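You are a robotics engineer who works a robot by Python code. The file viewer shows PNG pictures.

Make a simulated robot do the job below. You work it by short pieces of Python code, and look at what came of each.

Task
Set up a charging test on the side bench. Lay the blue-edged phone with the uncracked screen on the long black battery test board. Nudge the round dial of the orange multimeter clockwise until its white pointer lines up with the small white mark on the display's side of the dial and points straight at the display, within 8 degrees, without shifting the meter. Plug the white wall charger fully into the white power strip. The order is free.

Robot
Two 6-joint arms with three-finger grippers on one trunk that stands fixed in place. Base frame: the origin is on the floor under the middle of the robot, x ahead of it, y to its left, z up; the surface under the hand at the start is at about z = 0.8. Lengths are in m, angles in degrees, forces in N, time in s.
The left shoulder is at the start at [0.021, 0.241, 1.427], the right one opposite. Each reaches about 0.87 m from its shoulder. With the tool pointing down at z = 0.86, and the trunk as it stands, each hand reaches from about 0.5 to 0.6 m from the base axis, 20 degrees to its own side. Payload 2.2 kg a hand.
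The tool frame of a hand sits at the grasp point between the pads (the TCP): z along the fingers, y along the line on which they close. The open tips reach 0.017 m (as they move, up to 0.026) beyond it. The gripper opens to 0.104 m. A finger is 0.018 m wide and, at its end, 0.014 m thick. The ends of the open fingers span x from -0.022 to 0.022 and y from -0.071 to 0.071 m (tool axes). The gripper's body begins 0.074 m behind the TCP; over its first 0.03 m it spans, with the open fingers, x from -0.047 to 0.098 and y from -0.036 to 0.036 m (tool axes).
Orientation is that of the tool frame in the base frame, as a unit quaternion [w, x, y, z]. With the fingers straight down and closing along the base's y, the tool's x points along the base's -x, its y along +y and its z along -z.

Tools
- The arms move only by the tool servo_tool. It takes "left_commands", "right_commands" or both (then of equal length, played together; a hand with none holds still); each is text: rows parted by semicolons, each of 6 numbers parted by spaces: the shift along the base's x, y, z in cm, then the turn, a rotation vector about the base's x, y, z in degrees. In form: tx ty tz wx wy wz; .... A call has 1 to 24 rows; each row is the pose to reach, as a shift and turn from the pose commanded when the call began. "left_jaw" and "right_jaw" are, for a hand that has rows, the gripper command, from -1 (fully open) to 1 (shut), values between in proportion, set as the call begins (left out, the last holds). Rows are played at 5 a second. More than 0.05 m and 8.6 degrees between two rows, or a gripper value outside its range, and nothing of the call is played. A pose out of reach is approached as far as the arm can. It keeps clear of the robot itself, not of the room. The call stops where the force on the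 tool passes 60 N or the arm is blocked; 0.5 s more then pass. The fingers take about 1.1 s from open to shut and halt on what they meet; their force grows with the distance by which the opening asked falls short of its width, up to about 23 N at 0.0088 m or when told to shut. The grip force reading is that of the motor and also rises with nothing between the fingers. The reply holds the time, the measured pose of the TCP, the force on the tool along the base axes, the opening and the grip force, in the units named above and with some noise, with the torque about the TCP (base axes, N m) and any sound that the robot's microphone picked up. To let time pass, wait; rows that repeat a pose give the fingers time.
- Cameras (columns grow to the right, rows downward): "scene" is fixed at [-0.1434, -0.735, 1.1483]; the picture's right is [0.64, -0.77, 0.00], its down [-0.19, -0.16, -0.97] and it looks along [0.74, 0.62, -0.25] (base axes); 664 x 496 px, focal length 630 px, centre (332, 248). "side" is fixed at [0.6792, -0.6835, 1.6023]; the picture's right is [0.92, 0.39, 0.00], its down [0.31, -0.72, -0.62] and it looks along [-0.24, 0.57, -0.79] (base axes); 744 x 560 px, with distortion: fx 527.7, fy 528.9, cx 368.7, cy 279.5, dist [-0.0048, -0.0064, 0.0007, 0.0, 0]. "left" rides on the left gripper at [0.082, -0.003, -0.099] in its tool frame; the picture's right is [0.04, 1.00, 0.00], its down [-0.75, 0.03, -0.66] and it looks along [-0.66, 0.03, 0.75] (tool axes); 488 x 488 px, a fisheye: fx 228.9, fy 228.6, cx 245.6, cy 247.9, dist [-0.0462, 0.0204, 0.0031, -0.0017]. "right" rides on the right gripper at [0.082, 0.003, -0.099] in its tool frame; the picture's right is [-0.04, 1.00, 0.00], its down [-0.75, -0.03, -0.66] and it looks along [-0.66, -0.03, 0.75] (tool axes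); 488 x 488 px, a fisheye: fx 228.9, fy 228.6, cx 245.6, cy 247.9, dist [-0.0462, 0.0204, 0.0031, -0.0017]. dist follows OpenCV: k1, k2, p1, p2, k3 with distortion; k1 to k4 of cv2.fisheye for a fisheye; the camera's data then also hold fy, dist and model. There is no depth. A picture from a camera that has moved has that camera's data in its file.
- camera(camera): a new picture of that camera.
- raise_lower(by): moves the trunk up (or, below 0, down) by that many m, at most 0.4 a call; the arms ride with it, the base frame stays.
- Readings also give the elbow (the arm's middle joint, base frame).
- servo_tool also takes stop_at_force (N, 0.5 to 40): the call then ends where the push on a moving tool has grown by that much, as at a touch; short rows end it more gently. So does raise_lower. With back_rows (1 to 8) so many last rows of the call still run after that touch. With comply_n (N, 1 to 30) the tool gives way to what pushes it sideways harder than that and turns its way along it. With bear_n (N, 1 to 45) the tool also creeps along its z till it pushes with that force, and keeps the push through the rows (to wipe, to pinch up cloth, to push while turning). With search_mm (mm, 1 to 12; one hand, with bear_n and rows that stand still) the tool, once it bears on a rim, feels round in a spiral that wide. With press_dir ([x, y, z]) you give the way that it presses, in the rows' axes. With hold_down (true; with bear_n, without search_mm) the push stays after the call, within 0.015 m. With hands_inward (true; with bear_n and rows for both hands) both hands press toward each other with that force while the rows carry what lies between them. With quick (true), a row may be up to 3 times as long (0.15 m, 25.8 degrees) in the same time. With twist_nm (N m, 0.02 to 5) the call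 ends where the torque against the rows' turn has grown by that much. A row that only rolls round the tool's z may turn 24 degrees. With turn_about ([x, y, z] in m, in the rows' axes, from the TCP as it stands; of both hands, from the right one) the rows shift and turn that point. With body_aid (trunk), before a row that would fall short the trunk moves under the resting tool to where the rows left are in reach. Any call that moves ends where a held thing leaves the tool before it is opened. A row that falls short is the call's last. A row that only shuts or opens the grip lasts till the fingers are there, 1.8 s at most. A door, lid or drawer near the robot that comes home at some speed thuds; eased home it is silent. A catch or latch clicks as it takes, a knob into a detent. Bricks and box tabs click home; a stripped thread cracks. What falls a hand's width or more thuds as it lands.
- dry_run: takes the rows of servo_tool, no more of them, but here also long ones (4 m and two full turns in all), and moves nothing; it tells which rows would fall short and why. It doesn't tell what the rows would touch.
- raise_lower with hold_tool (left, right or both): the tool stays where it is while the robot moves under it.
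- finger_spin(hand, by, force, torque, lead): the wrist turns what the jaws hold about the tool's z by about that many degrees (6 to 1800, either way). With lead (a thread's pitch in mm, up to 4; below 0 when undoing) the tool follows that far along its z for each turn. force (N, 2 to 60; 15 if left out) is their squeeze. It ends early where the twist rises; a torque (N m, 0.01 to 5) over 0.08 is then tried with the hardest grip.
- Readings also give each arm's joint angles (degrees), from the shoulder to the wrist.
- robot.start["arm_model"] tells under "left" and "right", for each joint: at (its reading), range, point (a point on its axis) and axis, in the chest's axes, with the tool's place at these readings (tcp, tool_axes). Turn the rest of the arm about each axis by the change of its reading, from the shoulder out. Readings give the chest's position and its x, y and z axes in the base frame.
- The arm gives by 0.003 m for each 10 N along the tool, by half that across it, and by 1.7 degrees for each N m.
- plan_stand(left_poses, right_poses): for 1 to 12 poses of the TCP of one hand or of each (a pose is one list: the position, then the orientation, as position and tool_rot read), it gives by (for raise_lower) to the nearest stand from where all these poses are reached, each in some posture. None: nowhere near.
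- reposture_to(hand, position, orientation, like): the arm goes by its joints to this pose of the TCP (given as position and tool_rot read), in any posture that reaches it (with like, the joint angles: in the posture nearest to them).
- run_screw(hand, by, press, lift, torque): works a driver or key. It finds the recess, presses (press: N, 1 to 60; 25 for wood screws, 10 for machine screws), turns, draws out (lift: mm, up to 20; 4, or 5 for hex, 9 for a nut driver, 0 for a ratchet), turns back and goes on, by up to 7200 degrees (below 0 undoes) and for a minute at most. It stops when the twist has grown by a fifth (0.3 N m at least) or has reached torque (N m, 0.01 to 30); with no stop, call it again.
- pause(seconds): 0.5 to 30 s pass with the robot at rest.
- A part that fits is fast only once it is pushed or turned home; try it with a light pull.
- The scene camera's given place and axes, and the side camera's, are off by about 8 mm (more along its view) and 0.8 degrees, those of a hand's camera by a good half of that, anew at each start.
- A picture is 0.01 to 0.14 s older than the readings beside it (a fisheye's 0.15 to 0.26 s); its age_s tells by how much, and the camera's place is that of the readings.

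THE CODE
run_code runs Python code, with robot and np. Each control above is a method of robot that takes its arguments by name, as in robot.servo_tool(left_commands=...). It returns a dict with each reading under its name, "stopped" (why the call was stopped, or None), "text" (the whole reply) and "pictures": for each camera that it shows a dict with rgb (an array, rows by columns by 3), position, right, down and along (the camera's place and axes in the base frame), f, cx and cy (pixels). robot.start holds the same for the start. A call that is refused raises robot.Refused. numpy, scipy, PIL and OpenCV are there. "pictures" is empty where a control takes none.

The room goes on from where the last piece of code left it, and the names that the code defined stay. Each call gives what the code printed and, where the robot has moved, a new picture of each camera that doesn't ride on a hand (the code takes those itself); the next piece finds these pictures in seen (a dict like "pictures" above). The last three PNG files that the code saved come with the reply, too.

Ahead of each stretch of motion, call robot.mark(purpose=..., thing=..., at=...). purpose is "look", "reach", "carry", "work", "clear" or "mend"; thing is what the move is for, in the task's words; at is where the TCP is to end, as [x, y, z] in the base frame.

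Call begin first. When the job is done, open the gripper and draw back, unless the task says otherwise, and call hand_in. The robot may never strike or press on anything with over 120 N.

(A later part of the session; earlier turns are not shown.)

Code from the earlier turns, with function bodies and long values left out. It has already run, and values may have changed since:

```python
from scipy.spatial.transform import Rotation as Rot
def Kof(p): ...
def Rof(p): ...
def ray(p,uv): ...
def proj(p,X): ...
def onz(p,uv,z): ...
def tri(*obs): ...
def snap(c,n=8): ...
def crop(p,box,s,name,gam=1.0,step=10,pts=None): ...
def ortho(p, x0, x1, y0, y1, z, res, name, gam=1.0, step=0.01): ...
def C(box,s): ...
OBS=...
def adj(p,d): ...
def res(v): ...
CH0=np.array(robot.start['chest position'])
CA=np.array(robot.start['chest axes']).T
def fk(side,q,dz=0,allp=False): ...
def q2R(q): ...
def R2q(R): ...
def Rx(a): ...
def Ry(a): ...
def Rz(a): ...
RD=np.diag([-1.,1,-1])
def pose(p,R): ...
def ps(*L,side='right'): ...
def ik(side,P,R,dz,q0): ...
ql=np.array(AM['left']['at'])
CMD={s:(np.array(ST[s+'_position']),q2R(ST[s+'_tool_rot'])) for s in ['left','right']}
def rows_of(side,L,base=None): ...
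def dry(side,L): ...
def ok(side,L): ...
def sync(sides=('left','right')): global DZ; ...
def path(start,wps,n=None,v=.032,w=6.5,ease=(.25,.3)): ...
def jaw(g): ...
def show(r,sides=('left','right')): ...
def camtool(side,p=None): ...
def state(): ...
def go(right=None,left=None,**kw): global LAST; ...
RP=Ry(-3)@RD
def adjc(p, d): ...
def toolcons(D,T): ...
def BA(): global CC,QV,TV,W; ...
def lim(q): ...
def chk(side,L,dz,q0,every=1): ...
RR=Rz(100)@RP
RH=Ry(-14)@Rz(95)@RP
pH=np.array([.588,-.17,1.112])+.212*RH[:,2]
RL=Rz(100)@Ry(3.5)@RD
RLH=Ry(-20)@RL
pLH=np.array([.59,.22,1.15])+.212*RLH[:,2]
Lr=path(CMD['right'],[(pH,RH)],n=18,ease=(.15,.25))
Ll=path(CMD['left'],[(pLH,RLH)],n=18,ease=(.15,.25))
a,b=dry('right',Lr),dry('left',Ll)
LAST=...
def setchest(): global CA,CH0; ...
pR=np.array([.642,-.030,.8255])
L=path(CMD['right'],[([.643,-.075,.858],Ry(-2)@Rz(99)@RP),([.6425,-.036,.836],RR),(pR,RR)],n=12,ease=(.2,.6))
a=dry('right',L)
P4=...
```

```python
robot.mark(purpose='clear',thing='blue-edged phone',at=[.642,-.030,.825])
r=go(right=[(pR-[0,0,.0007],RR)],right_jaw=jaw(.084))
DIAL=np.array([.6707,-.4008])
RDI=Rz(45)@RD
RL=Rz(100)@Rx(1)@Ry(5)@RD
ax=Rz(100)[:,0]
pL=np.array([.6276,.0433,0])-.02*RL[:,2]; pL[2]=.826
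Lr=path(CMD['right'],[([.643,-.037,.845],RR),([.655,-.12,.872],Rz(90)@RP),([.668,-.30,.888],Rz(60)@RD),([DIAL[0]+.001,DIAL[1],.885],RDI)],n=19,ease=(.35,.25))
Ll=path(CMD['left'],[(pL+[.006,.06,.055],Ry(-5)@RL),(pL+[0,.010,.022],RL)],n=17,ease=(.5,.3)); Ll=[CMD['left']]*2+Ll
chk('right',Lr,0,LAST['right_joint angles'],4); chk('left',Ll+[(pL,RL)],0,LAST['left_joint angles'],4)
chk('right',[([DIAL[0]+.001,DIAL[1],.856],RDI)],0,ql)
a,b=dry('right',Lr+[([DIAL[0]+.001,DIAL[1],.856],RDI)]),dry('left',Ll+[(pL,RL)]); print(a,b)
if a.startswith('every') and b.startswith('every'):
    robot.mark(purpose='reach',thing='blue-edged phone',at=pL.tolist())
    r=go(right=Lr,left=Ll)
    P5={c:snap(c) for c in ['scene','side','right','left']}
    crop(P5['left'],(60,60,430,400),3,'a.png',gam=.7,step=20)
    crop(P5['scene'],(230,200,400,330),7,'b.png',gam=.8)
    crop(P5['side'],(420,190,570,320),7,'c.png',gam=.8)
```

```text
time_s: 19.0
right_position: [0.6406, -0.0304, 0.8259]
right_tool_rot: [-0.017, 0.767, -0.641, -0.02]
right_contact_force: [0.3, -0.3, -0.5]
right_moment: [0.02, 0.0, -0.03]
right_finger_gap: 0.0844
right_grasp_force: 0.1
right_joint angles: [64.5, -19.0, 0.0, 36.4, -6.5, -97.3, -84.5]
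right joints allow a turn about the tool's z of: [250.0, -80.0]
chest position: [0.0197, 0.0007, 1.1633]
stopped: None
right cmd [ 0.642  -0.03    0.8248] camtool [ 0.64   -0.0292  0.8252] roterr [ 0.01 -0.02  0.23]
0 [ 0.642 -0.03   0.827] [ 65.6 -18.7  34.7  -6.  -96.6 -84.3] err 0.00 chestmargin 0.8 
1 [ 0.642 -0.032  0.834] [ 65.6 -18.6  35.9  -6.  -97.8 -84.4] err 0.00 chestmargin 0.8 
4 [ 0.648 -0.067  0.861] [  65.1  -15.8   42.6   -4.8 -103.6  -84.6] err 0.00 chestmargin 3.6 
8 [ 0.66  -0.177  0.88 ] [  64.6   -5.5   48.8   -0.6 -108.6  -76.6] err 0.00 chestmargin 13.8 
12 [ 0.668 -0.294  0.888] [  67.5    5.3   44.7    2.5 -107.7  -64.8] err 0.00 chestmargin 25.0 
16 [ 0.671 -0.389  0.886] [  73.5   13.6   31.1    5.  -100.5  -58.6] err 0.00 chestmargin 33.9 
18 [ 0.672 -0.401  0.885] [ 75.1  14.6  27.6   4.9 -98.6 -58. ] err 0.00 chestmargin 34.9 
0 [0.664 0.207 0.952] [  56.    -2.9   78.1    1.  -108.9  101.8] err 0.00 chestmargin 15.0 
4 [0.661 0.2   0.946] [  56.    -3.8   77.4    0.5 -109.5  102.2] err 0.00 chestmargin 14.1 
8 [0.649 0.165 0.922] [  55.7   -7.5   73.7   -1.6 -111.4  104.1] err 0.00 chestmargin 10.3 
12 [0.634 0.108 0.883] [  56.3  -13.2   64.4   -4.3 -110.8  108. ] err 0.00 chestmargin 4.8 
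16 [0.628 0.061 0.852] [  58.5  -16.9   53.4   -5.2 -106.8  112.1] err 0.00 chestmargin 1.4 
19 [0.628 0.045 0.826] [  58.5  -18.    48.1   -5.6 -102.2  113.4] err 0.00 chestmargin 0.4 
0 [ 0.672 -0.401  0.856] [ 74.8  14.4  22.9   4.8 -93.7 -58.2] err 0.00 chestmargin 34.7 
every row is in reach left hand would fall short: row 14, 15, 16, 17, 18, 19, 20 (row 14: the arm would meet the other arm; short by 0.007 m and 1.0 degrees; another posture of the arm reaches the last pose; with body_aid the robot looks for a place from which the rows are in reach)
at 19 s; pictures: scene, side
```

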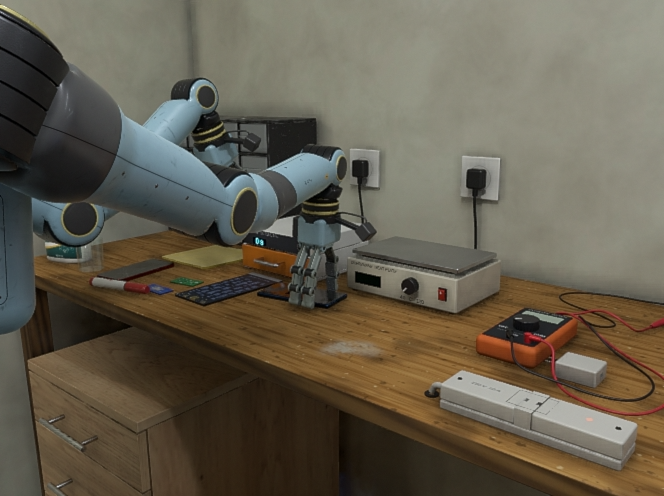

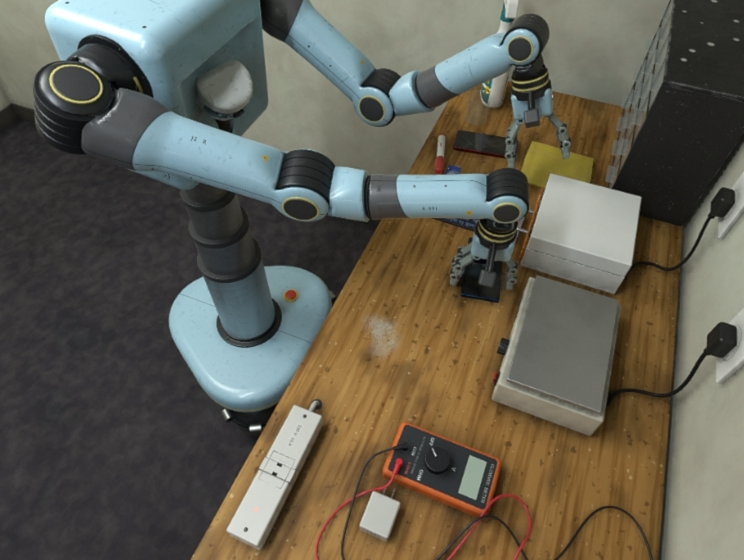

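```python
def grip_pts(gap):
    # finger outline turns about its root joint
    ang=np.radians(np.interp(gap,[0,.042,.057,.0694,.088,.104],[-34.5,-22.7,-18.5,-14.4,-6.8,0]))
    base=np.array([[.061,.017],[.071,.0135],[.073,.005],[.071,-.015],[.053,-.007],[.062,-.0435],[.045,-.04],[.045,-.066]])-[.023,-.079]
    c,s=np.cos(ang),np.sin(ang); yz=np.c_[base[:,0]*c+base[:,1]*s,-base[:,0]*s+base[:,1]*c]+[.023,-.079]
    P=[[x,y,z] for y,z in yz for x in(-.022,0,.022)]+[[x,-y,z] for y,z in yz for x in(-.01,.01)]
    P+=[[x,y,z] for x in(-.047,.0,.098) for y in(-.036,.036) for z in(-.074,-.11)]
    return np.array(P)
def boxd(P,lo,hi):
    d=np.maximum(np.maximum(np.array(lo)-P,P-np.array(hi)),0); return np.linalg.norm(d,axis=1).min()
BOX=([.695,.044,.8],[.92,.225,.887]); HAN=([.668,.102,.830],[.70,.17,.838])
def clr(L,gap,boxes,extra=None):
    G=grip_pts(gap)
    if extra is not None: G=np.r_[G,extra]
    return np.array([[boxd(p+G@R.T,*b) for b in boxes] for p,R in L]).T
Ll=path(CMD['left'],[([.640,.15,.925],Ry(-14)@RL),([.626,.105,.885],Ry(-5)@RL),(pL+[-.001,.014,.022],RL)],n=17,ease=(.5,.3)); Ll=[CMD['left']]*2+Ll
print(clr(Ll+[(pL,RL)],.082,[BOX,HAN])); chk('left',Ll+[(pL,RL)],0,LAST['left_joint angles'],2)
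print(robot.dry_run(right_commands=rows_of('right',Lr+Lr[-1:]),left_commands=rows_of('left',Ll+[(pL,RL)]))['text'])
def Q(c,p): return adjc(p,CC[c])
pl=snap('left'); sd=snap('side')
E=[[.695,.044,.8],[.695,.044,.85],[.702,.044,.886],[.702,.225,.886],[.695,.225,.85],[.668,.102,.834]]
crop(sd,(420,160,570,320),7,'c.png',gam=.8,pts=proj(Q('side',sd),E))
crop(pl,(60,60,430,400),3,'a.png',gam=.7,step=20,pts=proj(Q('left',pl),E))
crop(P4['right'],(100,230,280,400),6,'b.png',gam=.7,step=20,pts=proj(Q('right',P4['right']),E))
```

```text
[[0.0585 0.0585 0.0581 0.057  0.055  0.0519 0.0476 0.0417 0.0342 0.0257
  0.0157 0.0077 0.0083 0.0087 0.0083 0.008  0.0077 0.0075 0.0074 0.0064]
 [0.0881 0.0881 0.0881 0.0879 0.0878 0.0877 0.087  0.0868 0.0834 0.0732
  0.0602 0.0455 0.0308 0.0173 0.0075 0.0125 0.0184 0.0226 0.024  0.036 ]]
0 [0.664 0.207 0.952] [  56.    -2.9   78.1    1.  -108.9  101.8] err 0.00 chestmargin 15.0 
2 [0.664 0.206 0.952] [  56.    -3.    78.2    1.  -109.   101.9] err 0.00 chestmargin 14.9 
4 [0.66  0.199 0.949] [  55.7   -3.9   78.4    0.5 -109.6  102.2] err 0.00 chestmargin 13.9 
6 [0.654 0.184 0.943] [  55.1   -5.6   78.5   -0.5 -110.6  102.8] err 0.00 chestmargin 12.1 
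8 [0.644 0.162 0.932] [  54.5   -8.2   77.7   -2.1 -111.9  103.8] err 0.00 chestmargin 9.4 
10 [0.634 0.135 0.913] [  54.2  -11.1   74.4   -3.7 -112.9  105.5] err 0.00 chestmargin 6.4 
12 [0.626 0.108 0.888] [  55.   -13.5   67.9   -4.9 -112.7  107.7] err 0.00 chestmargin 4.2 
14 [0.626 0.082 0.866] [  56.7  -15.5   59.8   -5.2 -109.9  110.2] err 0.00 chestmargin 2.5 
16 [0.626 0.065 0.852] [  58.   -16.7   54.4   -5.2 -107.5  111.8] err 0.00 chestmargin 1.6 
18 [0.627 0.059 0.848] [  58.5  -17.1   52.6   -5.2 -106.5  112.3] err 0.00 chestmargin 1.3 
19 [0.628 0.045 0.826] [  58.5  -18.    48.1   -5.6 -102.2  113.4] err 0.00 chestmargin 0.4 
every row is in reach
at 19 s; pictures: scene, side, c.png, a.png, b.png
```

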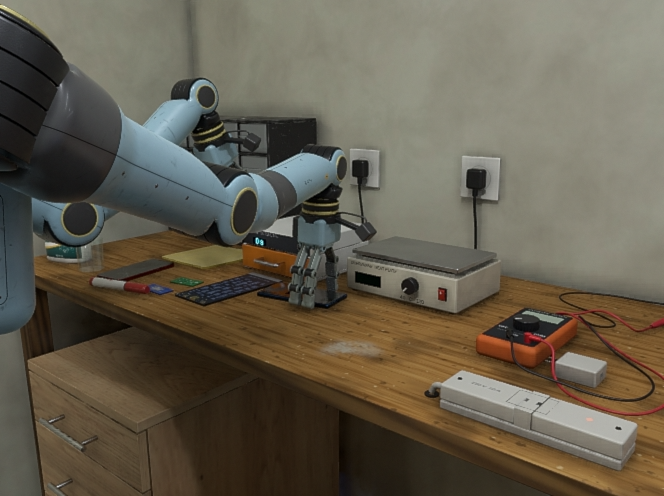

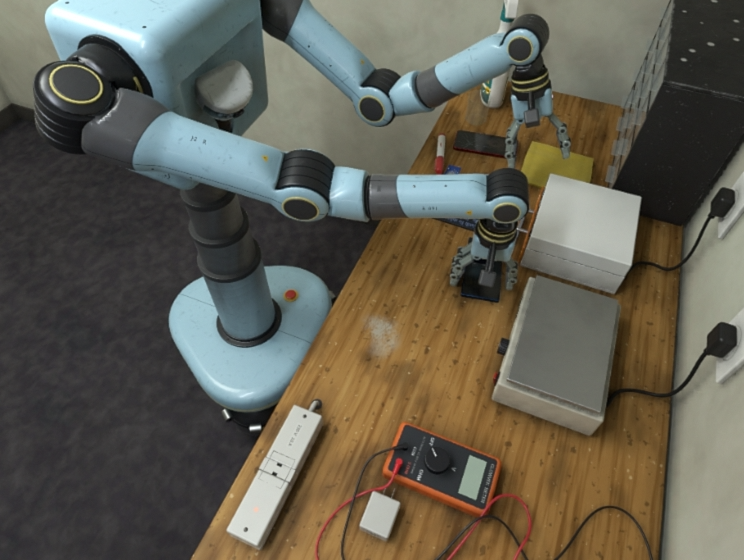

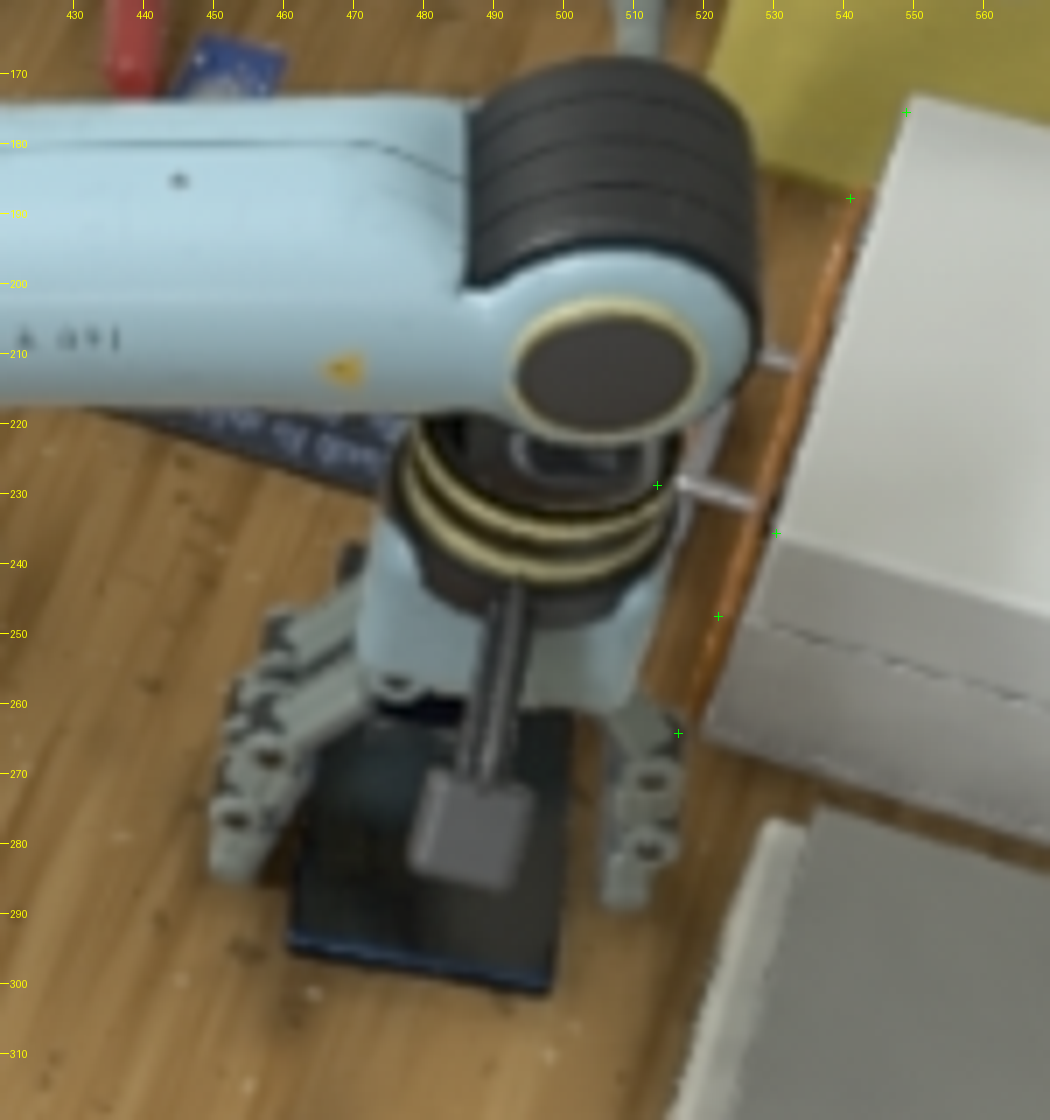

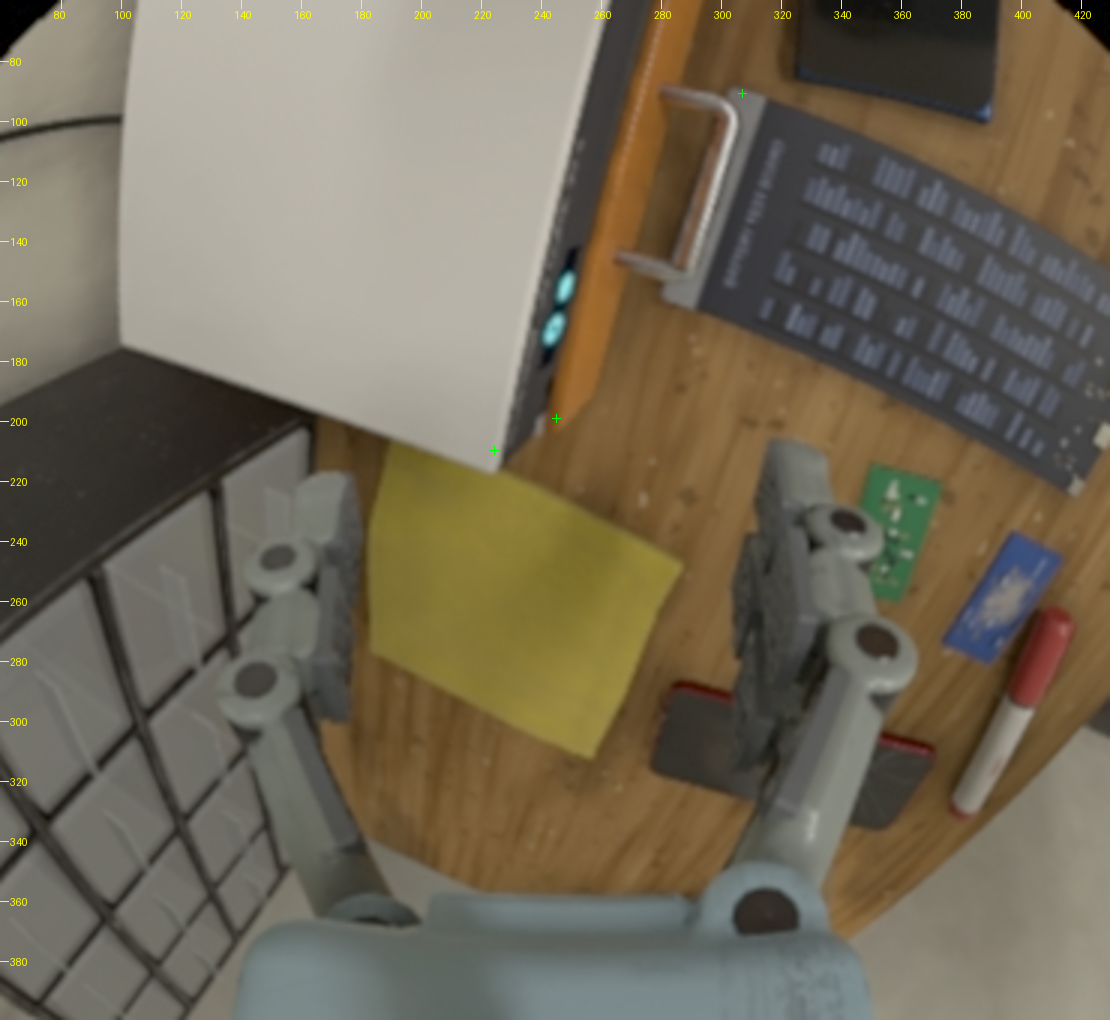

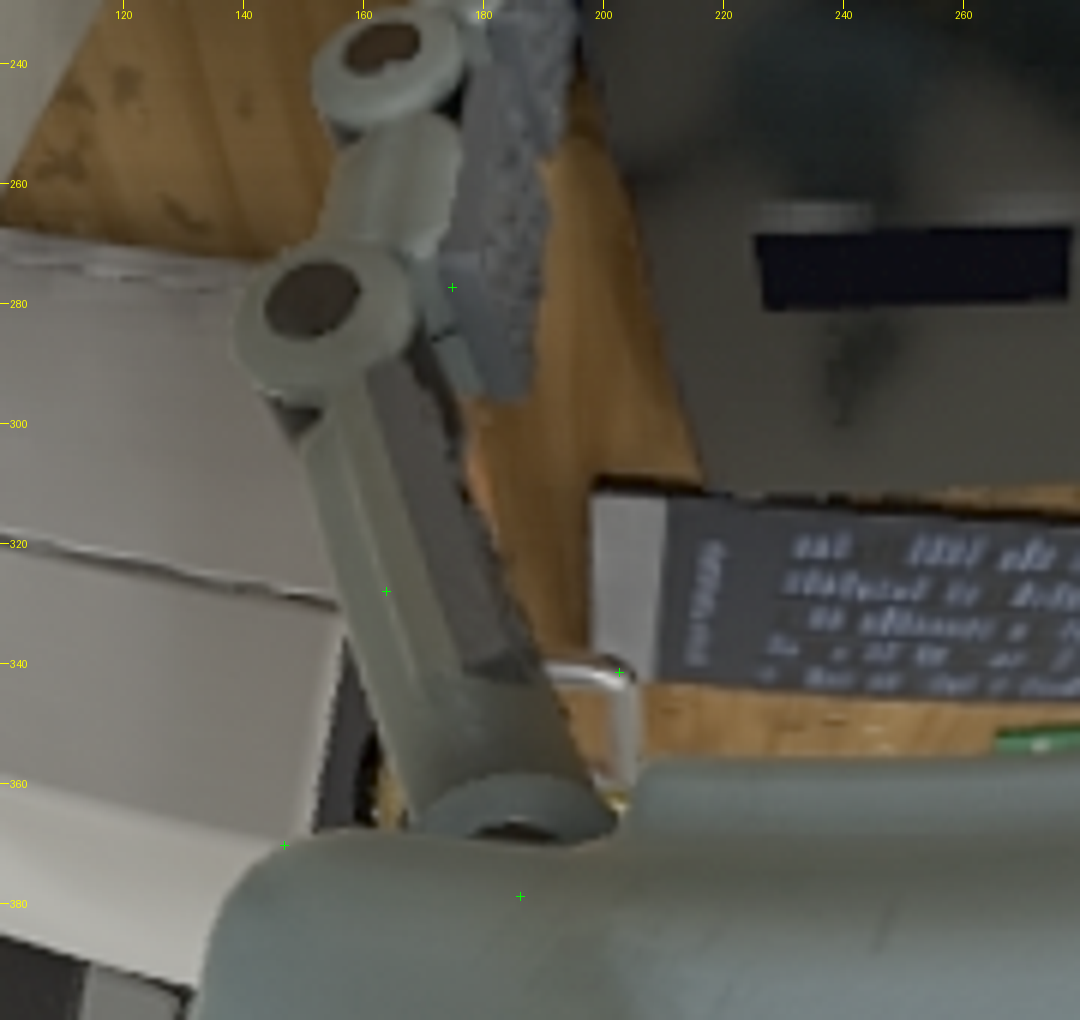

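```python
PL1=pl
Ll=path(CMD['left'],[([.640,.15,.928],Ry(-14)@RL),([.625,.098,.886],Ry(-5)@RL),(pL+[-.001,.012,.022],RL)],n=17,ease=(.5,.3)); Ll=[CMD['left']]*2+Ll
print(clr(Ll,.082,[BOX,HAN]).min(1))
a=robot.dry_run(right_commands=rows_of('right',Lr),left_commands=rows_of('left',Ll))['text']; print(a)
if a.startswith('every'):
    robot.mark(purpose='reach',thing='blue-edged phone',at=pL.tolist())
    r=go(right=Lr,left=Ll)
    P5={c:snap(c) for c in ['scene','side','right','left']}
    crop(P5['left'],(100,20,400,380),3,'a.png',gam=.7,step=20)
    ortho(Q('left',P5['left']),.55,.72,-.09,.11,.8075,.0002,'b.png',gam=.7)
    ortho(Q('side',P5['side']),.55,.72,-.09,.11,.8075,.0002,'c.png',gam=.7)
```

```text
[0.0074 0.0118]
every row is in reach
time_s: 23.2
left_position: [0.6264, 0.0573, 0.8466]
left_tool_rot: [0.033, 0.766, -0.641, 0.028]
left_contact_force: [0.2, -0.3, 0.0]
left_moment: [-0.04, 0.01, 0.0]
left_finger_gap: 0.0821
left_grasp_force: 0.1
left_joint angles: [57.8, -17.4, 0.0, 53.6, -5.8, -106.7, 112.4]
right_position: [0.6712, -0.4016, 0.8843]
right_tool_rot: [-0.001, -0.384, 0.923, 0.001]
right_contact_force: [1.0, 0.2, -0.2]
right_moment: [-0.03, 0.01, 0.0]
right_finger_gap: 0.0844
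right_grasp_force: 0.1
right_joint angles: [74.1, 14.6, 0.0, 29.4, 5.3, -99.6, -58.0]
left joints allow a turn about the tool's z of: [280.0, -60.0]
right joints allow a turn about the tool's z of: [230.0, -110.0]
chest position: [0.0198, 0.0007, 1.1633]
stopped: None
right cmd [ 0.6717 -0.4008  0.885 ] camtool [ 0.6716 -0.4009  0.883 ] roterr [0.06 0.15 0.18]
left cmd [0.6266 0.0571 0.848 ] camtool [0.6247 0.0581 0.846 ] roterr [ 0.14 -0.14  0.12]
at 23 s; pictures: scene, side, a.png, b.png, c.png
```

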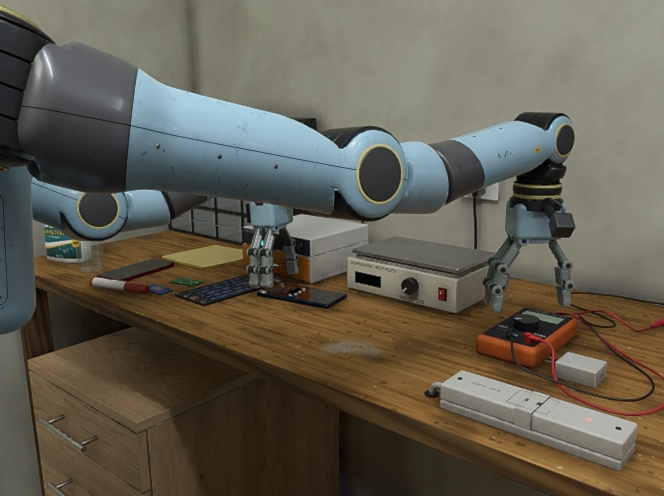

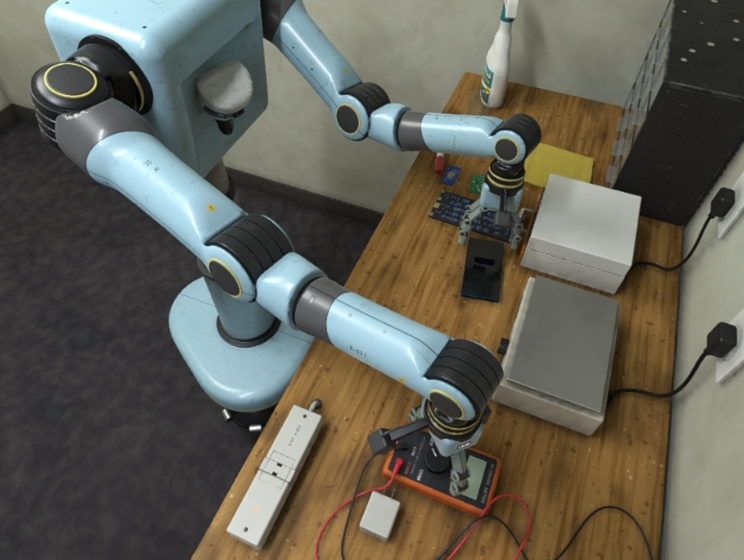

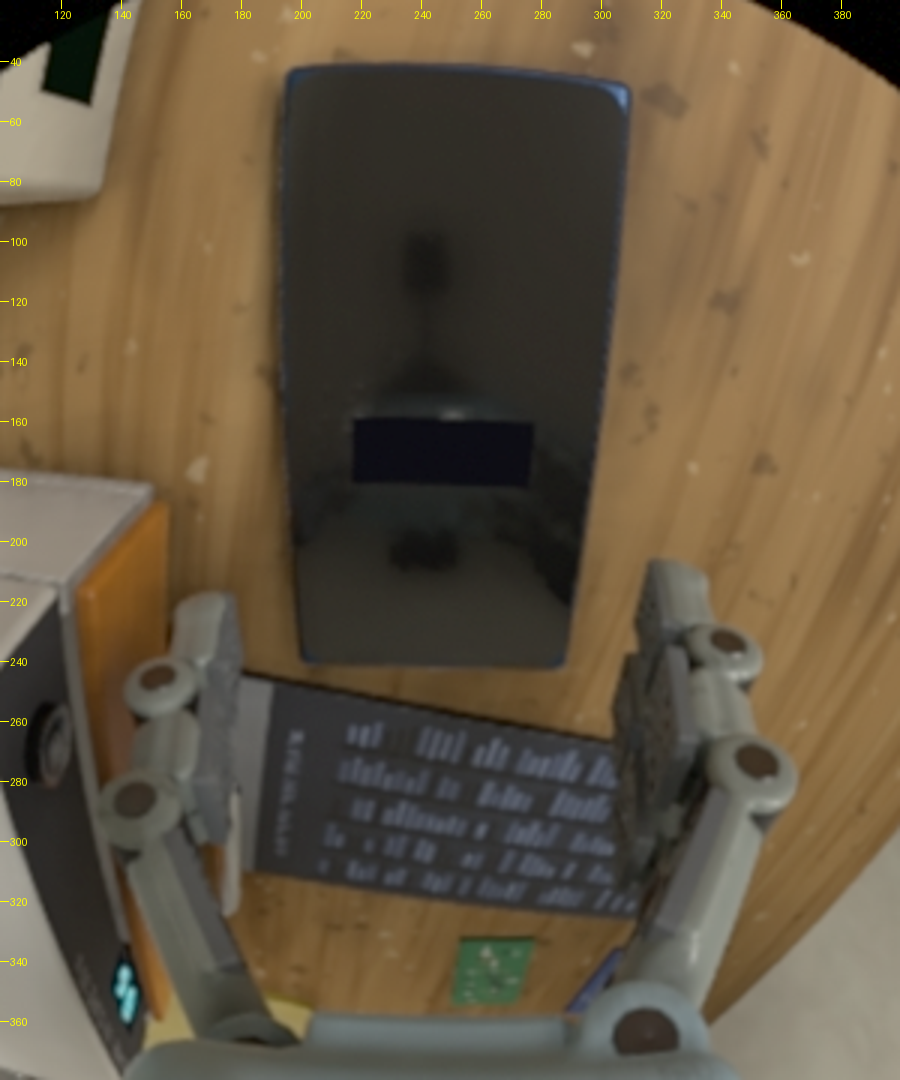

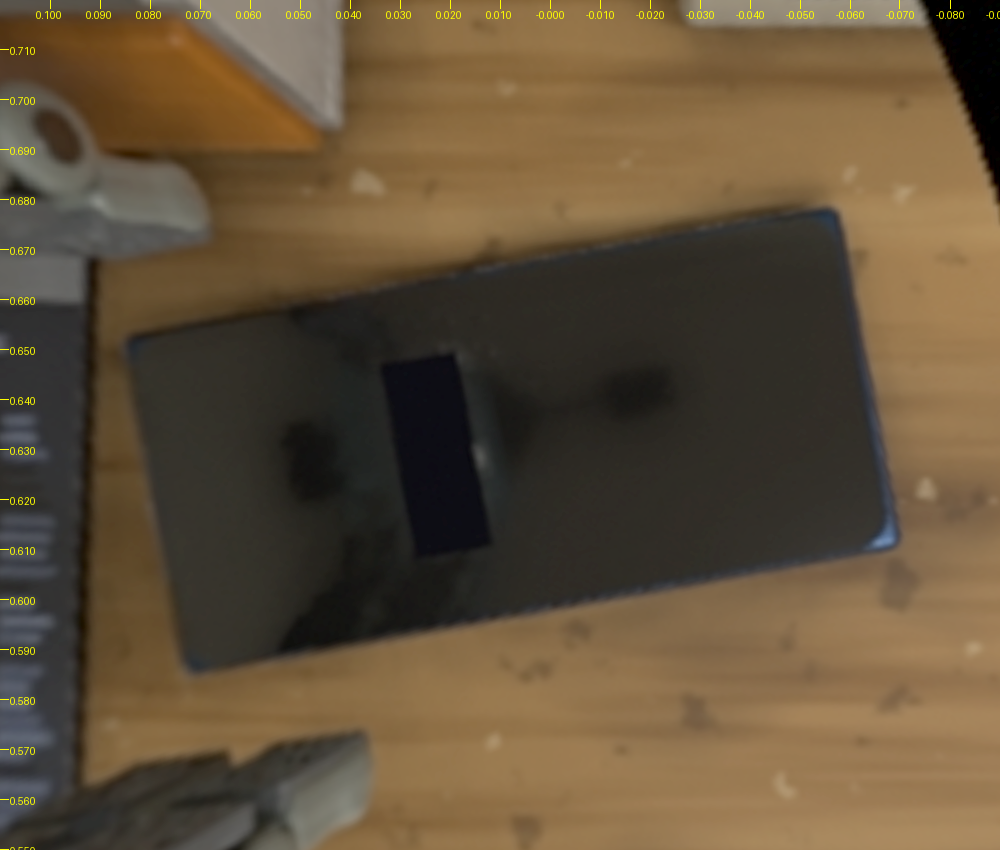

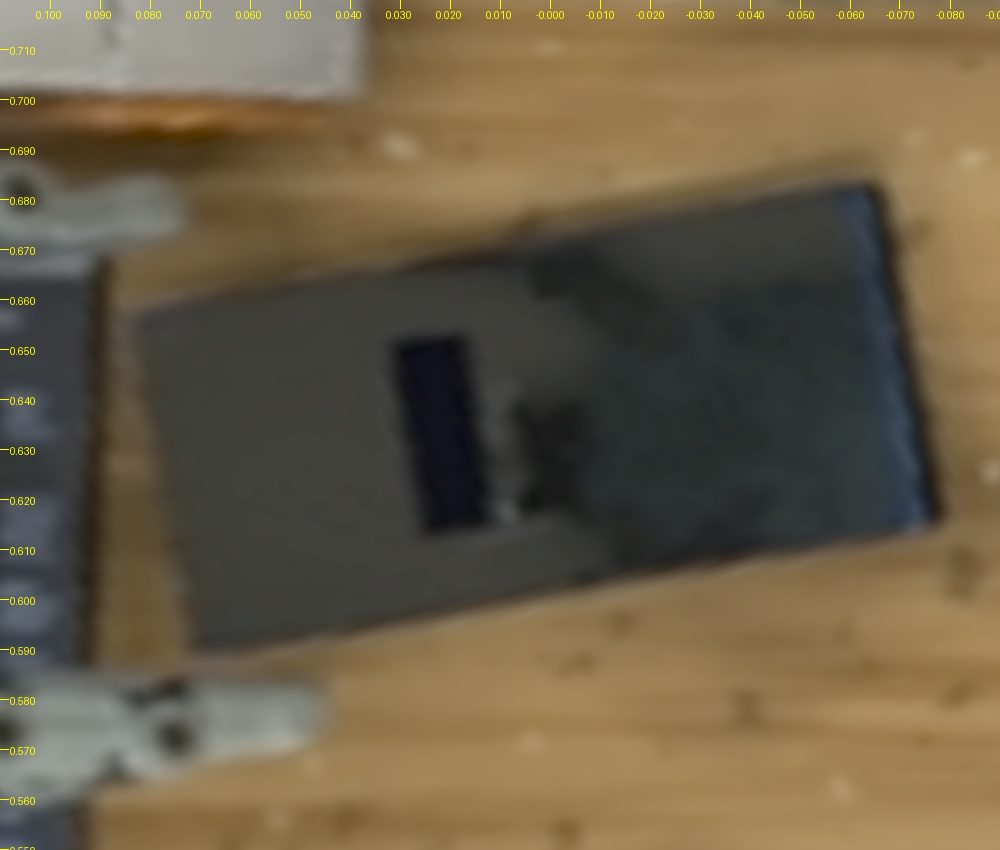

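```python
CMD['left']=(np.array([.6256,.0577,.8464]),RL)
r=go(left=path(CMD['left'],[(pL,RL)],n=4,ease=(.2,.6)))
if not r['stopped'] and abs(r['left_contact_force'][2])<4 and np.linalg.norm(state()['left'][0]-pL)<.002:
    r=go(left=[CMD['left']],left_jaw=1)
P6={c:snap(c) for c in ['scene','side','left']}
crop(P6['left'],(100,20,400,380),3,'a.png',gam=.7,step=20)
crop(P6['scene'],(230,220,370,330),8,'b.png',gam=.8)
```

```text
time_s: 24.3
left_position: [0.6273, 0.0442, 0.8267]
left_tool_rot: [0.034, 0.766, -0.641, 0.027]
left_contact_force: [0.0, 0.9, -0.6]
left_moment: [0.01, -0.02, -0.02]
left_finger_gap: 0.0821
left_grasp_force: 0.0
left_joint angles: [58.0, -18.2, 0.0, 49.2, -6.2, -102.6, 113.4]
left joints allow a turn about the tool's z of: [280.0, -50.0]
chest position: [0.0197, 0.0005, 1.1633]
stopped: None
left cmd [0.6276 0.0451 0.826 ] camtool [0.6278 0.0444 0.8281] roterr [0.12 0.02 0.11]
time_s: 25.4
left_position: [0.6272, 0.0438, 0.8283]
left_tool_rot: [0.034, 0.766, -0.641, 0.028]
left_contact_force: [-1.0, -0.2, 1.0]
left_mean force: [-0.42, -0.06, 1.17]
left_moment: [0.01, -0.01, -0.02]
left_finger_gap: 0.0686
left_grasp_force: 22.6
left_joint angles: [58.1, -18.1, 0.0, 49.0, -6.0, -102.6, 113.4]
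left joints allow a turn about the tool's z of: [280.0, -50.0]
chest position: [0.0195, 0.0006, 1.1633]
stopped: None
left cmd [0.6276 0.0451 0.826 ] camtool [0.6275 0.0446 0.8267] roterr [ 0.05 -0.06  0.11]
at 25 s; pictures: scene, side, a.png, b.png
```

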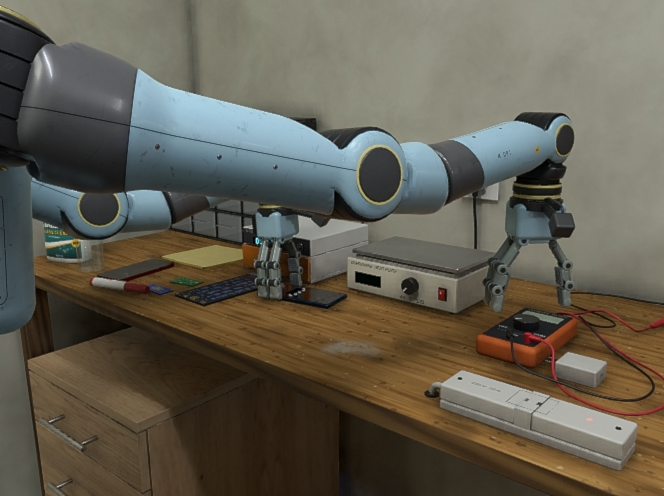

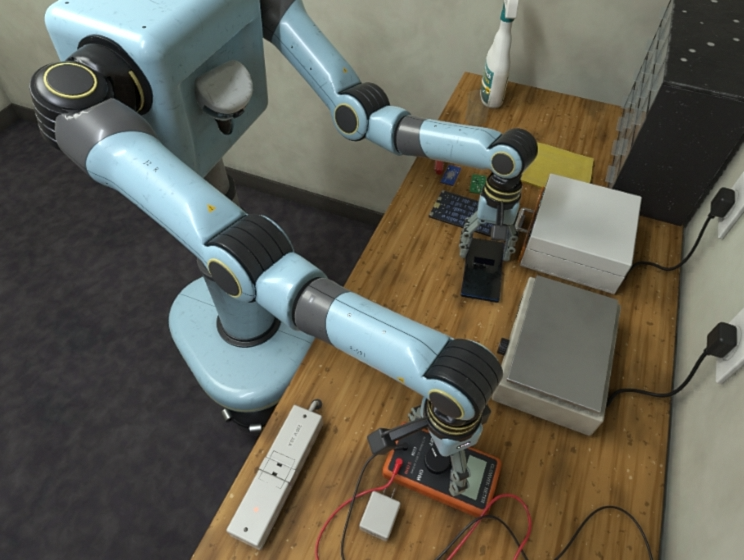

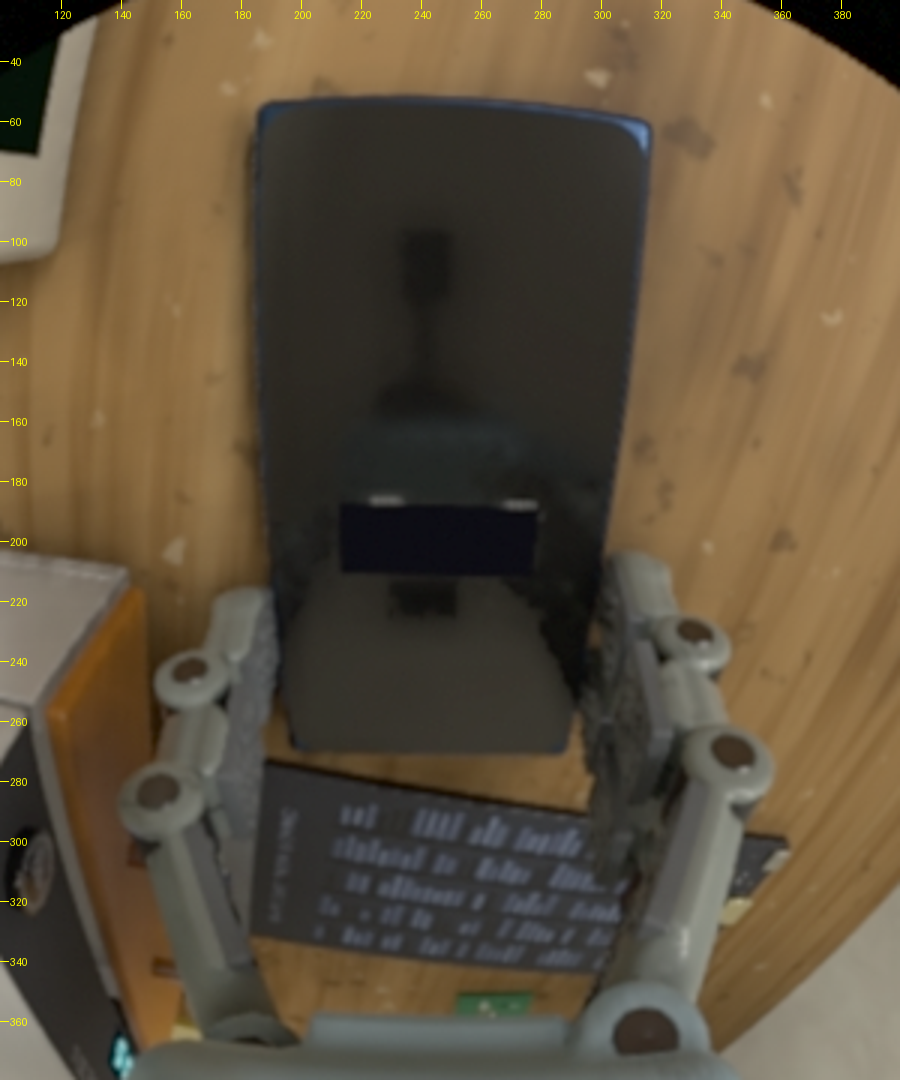

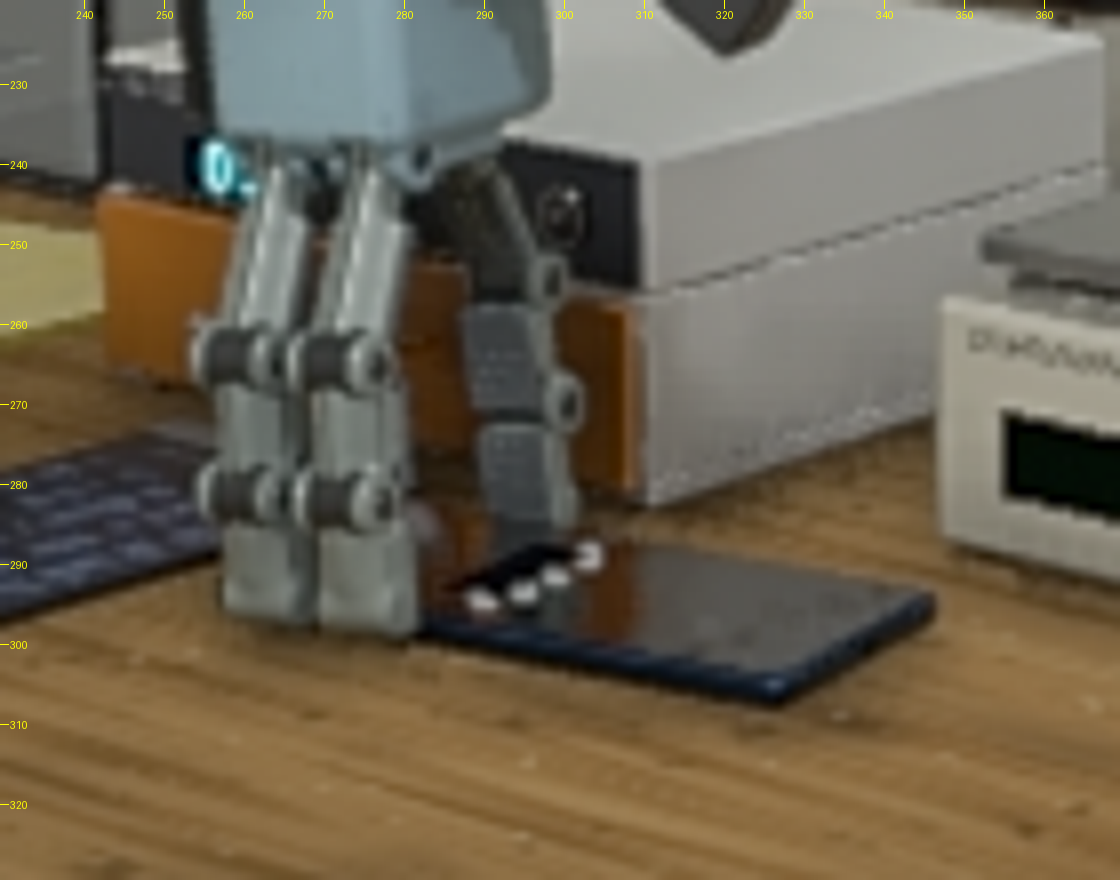

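```python
bd=onz(QV['side'],[OBS[n]['side'] for n in ['bdNR','bdNL','bdFR','bdFL']],.804); print(bd,bd.mean(0))
d=bd[2]+bd[3]-bd[0]-bd[1]; yawB=np.degrees(np.arctan2(d[1],d[0])); print(yawB)
GL=(np.array([.6274,.0443,.8273]),RL); CMD['left']=GL
phc=np.array([.6346,.004,.7997])
Rt=Rz(yawB-100); RB=Rt@RL
pB=np.r_[bd.mean(0)[:2]-[.001,0],.804]+Rt@(GL[0]-phc); print(pB)
robot.mark(purpose='carry',thing='blue-edged phone',at=pB.tolist())
r=go(left=path(CMD['left'],[([.6272,.047,.837],RL),([.626,.054,.843],Rz(-2)@RL)],n=4,ease=(.5,.2)))
P7={c:snap(c) for c in ['scene','left']}
crop(P7['left'],(100,20,400,380),3,'a.png',gam=.7,step=20)
crop(P7['scene'],(230,220,370,330),8,'b.png',gam=.8)
```

```text
[[0.4916 0.1003 0.804 ]
 [0.4934 0.1896 0.804 ]
 [0.6779 0.0953 0.804 ]
 [0.6802 0.1826 0.804 ]] [0.5858 0.1419 0.804 ]
-1.8419991322805735
[0.6257 0.1407 0.8316]
time_s: 26.5
left_position: [0.6278, 0.0545, 0.8426]
left_tool_rot: [0.033, 0.756, -0.653, 0.026]
left_contact_force: [-0.4, -0.5, -1.3]
left_moment: [0.04, 0.02, -0.01]
left_finger_gap: 0.0686
left_grasp_force: 23.0
left_joint angles: [58.0, -17.6, 0.0, 52.3, -6.0, -106.0, 110.9]
left joints allow a turn about the tool's z of: [280.0, -60.0]
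chest position: [0.0199, 0.0006, 1.1633]
stopped: None
left cmd [0.626 0.054 0.843] camtool [0.6248 0.0543 0.8432] roterr [ 0.28 -0.05  0.32]
at 27 s; pictures: scene, side, a.png, b.png
```

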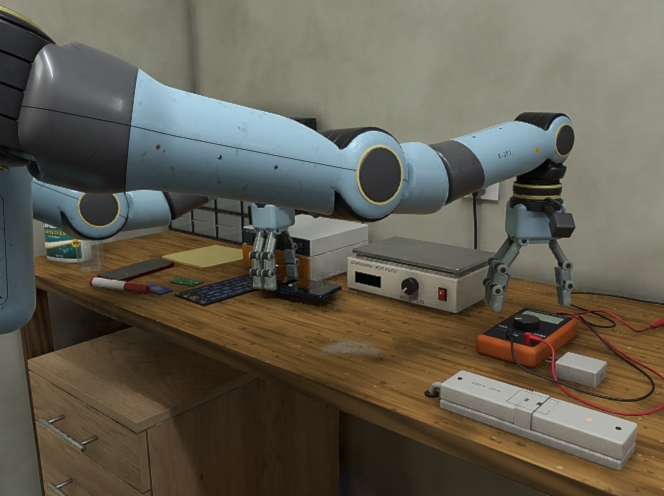

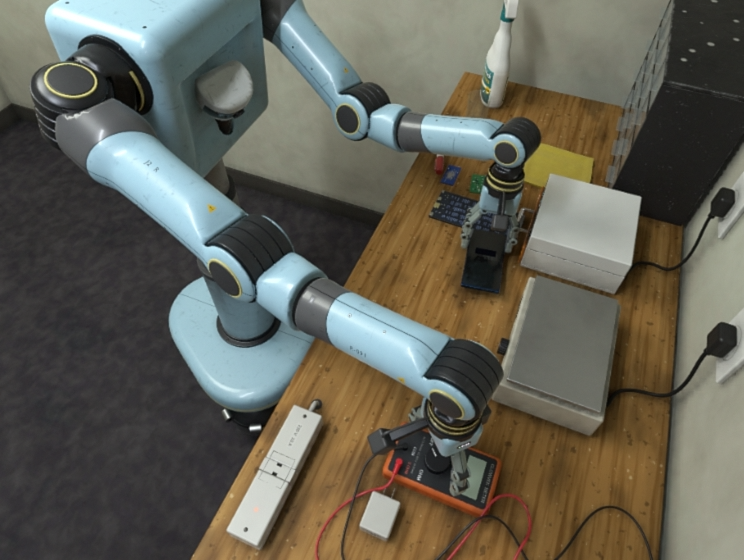

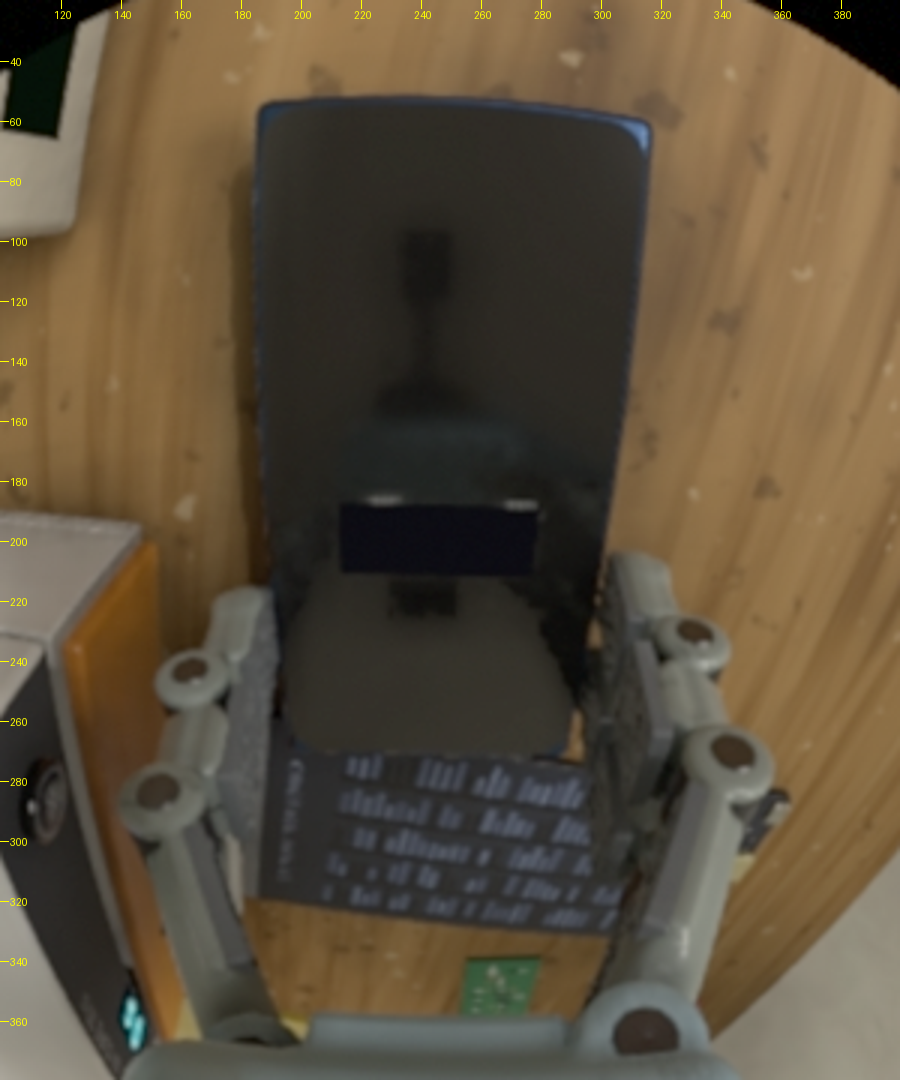

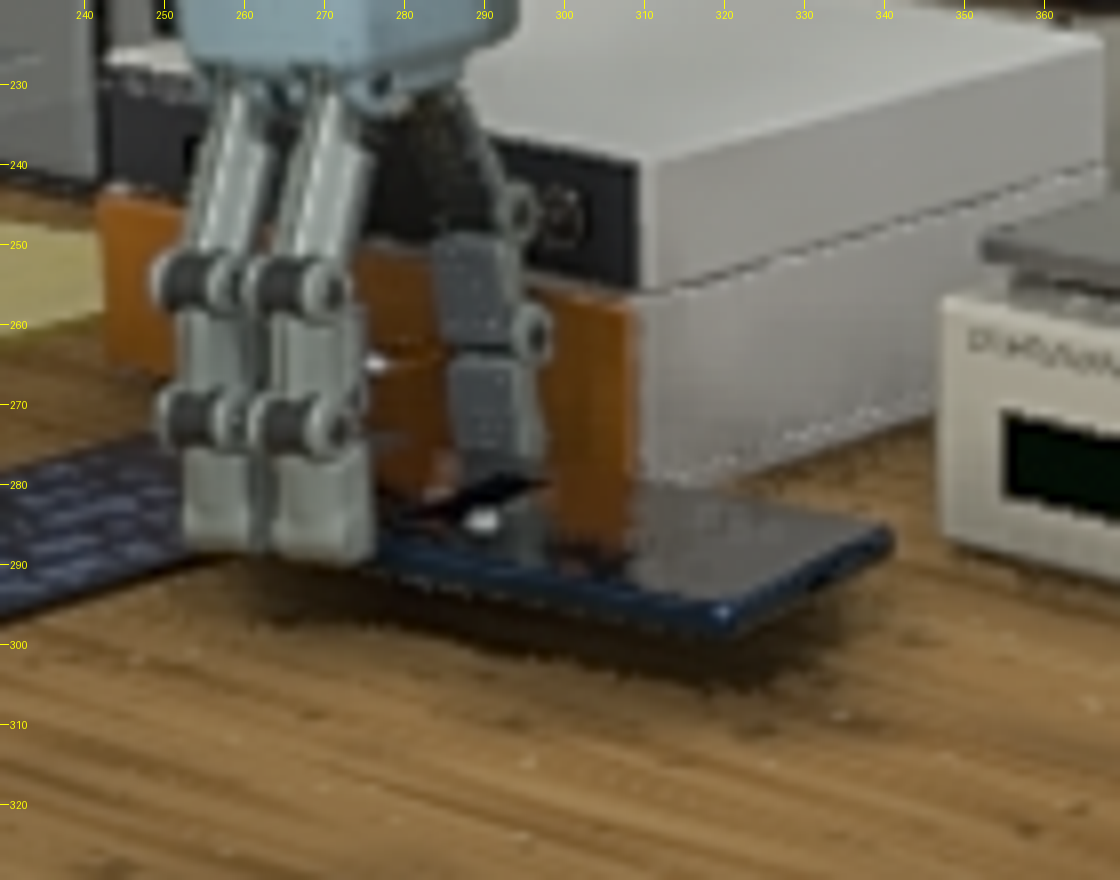

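```python
pp=np.array([[x,y,z] for x in np.linspace(-.075,.075,16) for y in np.linspace(-.0355,.0355,8) for z in(0,.009)])@Rz(100).T+phc
pp=(pp-GL[0])@RL
L=path(CMD['left'],[([.616,.098,.8435],Rz(-52)@RL),(pB+[-.003,-.004,.011],Rz(4)@RB),(pB+[0,0,.004],RB),(pB,RB)],n=20,ease=(.15,.35),v=.012)
print(clr(L,.069,[BOX,HAN],pp).min(1)); chk('left',L,0,LAST['left_joint angles'],3)
a=dry('left',L); print(a)
if a.startswith('every') and clr(L,.069,[BOX,HAN],pp).min()>.006:
    r=go(left=L)
    P8={c:snap(c) for c in ['scene','left','side']}
    crop(P8['left'],(100,0,400,380),3,'a.png',gam=.7,step=20)
    crop(P8['scene'],(160,220,320,330),8,'b.png',gam=.8)
    crop(P8['side'],(410,150,560,270),8,'c.png',gam=.8)
```

```text
[0.0152 0.0063]
0 [0.626 0.055 0.843] [  58.4  -17.4   51.7   -5.3 -105.8  109.4] err 0.00 chestmargin 1.0 
3 [0.621 0.069 0.843] [  57.9  -16.2   53.2   -4.8 -108.2   92.4] err 0.00 chestmargin 2.0 
6 [0.617 0.087 0.843] [  57.7  -14.7   54.    -4.6 -110.5   70.5] err 0.00 chestmargin 3.5 
9 [0.616 0.106 0.843] [  58.   -13.3   53.8   -5.1 -111.8   48.6] err 0.00 chestmargin 5.0 
12 [0.619 0.122 0.843] [  58.7  -12.1   52.7   -6.  -112.1   26.8] err 0.00 chestmargin 6.3 
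15 [0.623 0.136 0.843] [  59.3  -11.1   51.5   -6.8 -111.7    9.7] err 0.00 chestmargin 7.4 
18 [0.626 0.141 0.832] [  59.5  -10.6   49.4   -6.9 -109.8    5.2] err 0.00 chestmargin 7.9 
19 [0.626 0.141 0.832] [  59.4  -10.6   49.4   -6.9 -109.7    5.2] err 0.00 chestmargin 7.9 
every row is in reach
time_s: 31.0
left_position: [0.6266, 0.1394, 0.8315]
left_tool_rot: [-0.043, 0.013, 0.999, 0.009]
left_contact_force: [0.3, 0.1, -1.3]
left_moment: [-0.02, -0.08, 0.04]
left_finger_gap: 0.0686
left_grasp_force: 22.9
left_joint angles: [58.9, -10.7, 0.0, 50.6, -6.9, -110.2, 5.3]
left joints allow a turn about the tool's z of: [170.0, -160.0]
chest position: [0.0198, 0.0006, 1.1633]
stopped: None
left cmd [0.6257 0.1407 0.8316] camtool [0.625  0.1404 0.8334] roterr [-0.04 -0.06  0.31]
at 31 s; pictures: scene, side, a.png, b.png, c.png
```

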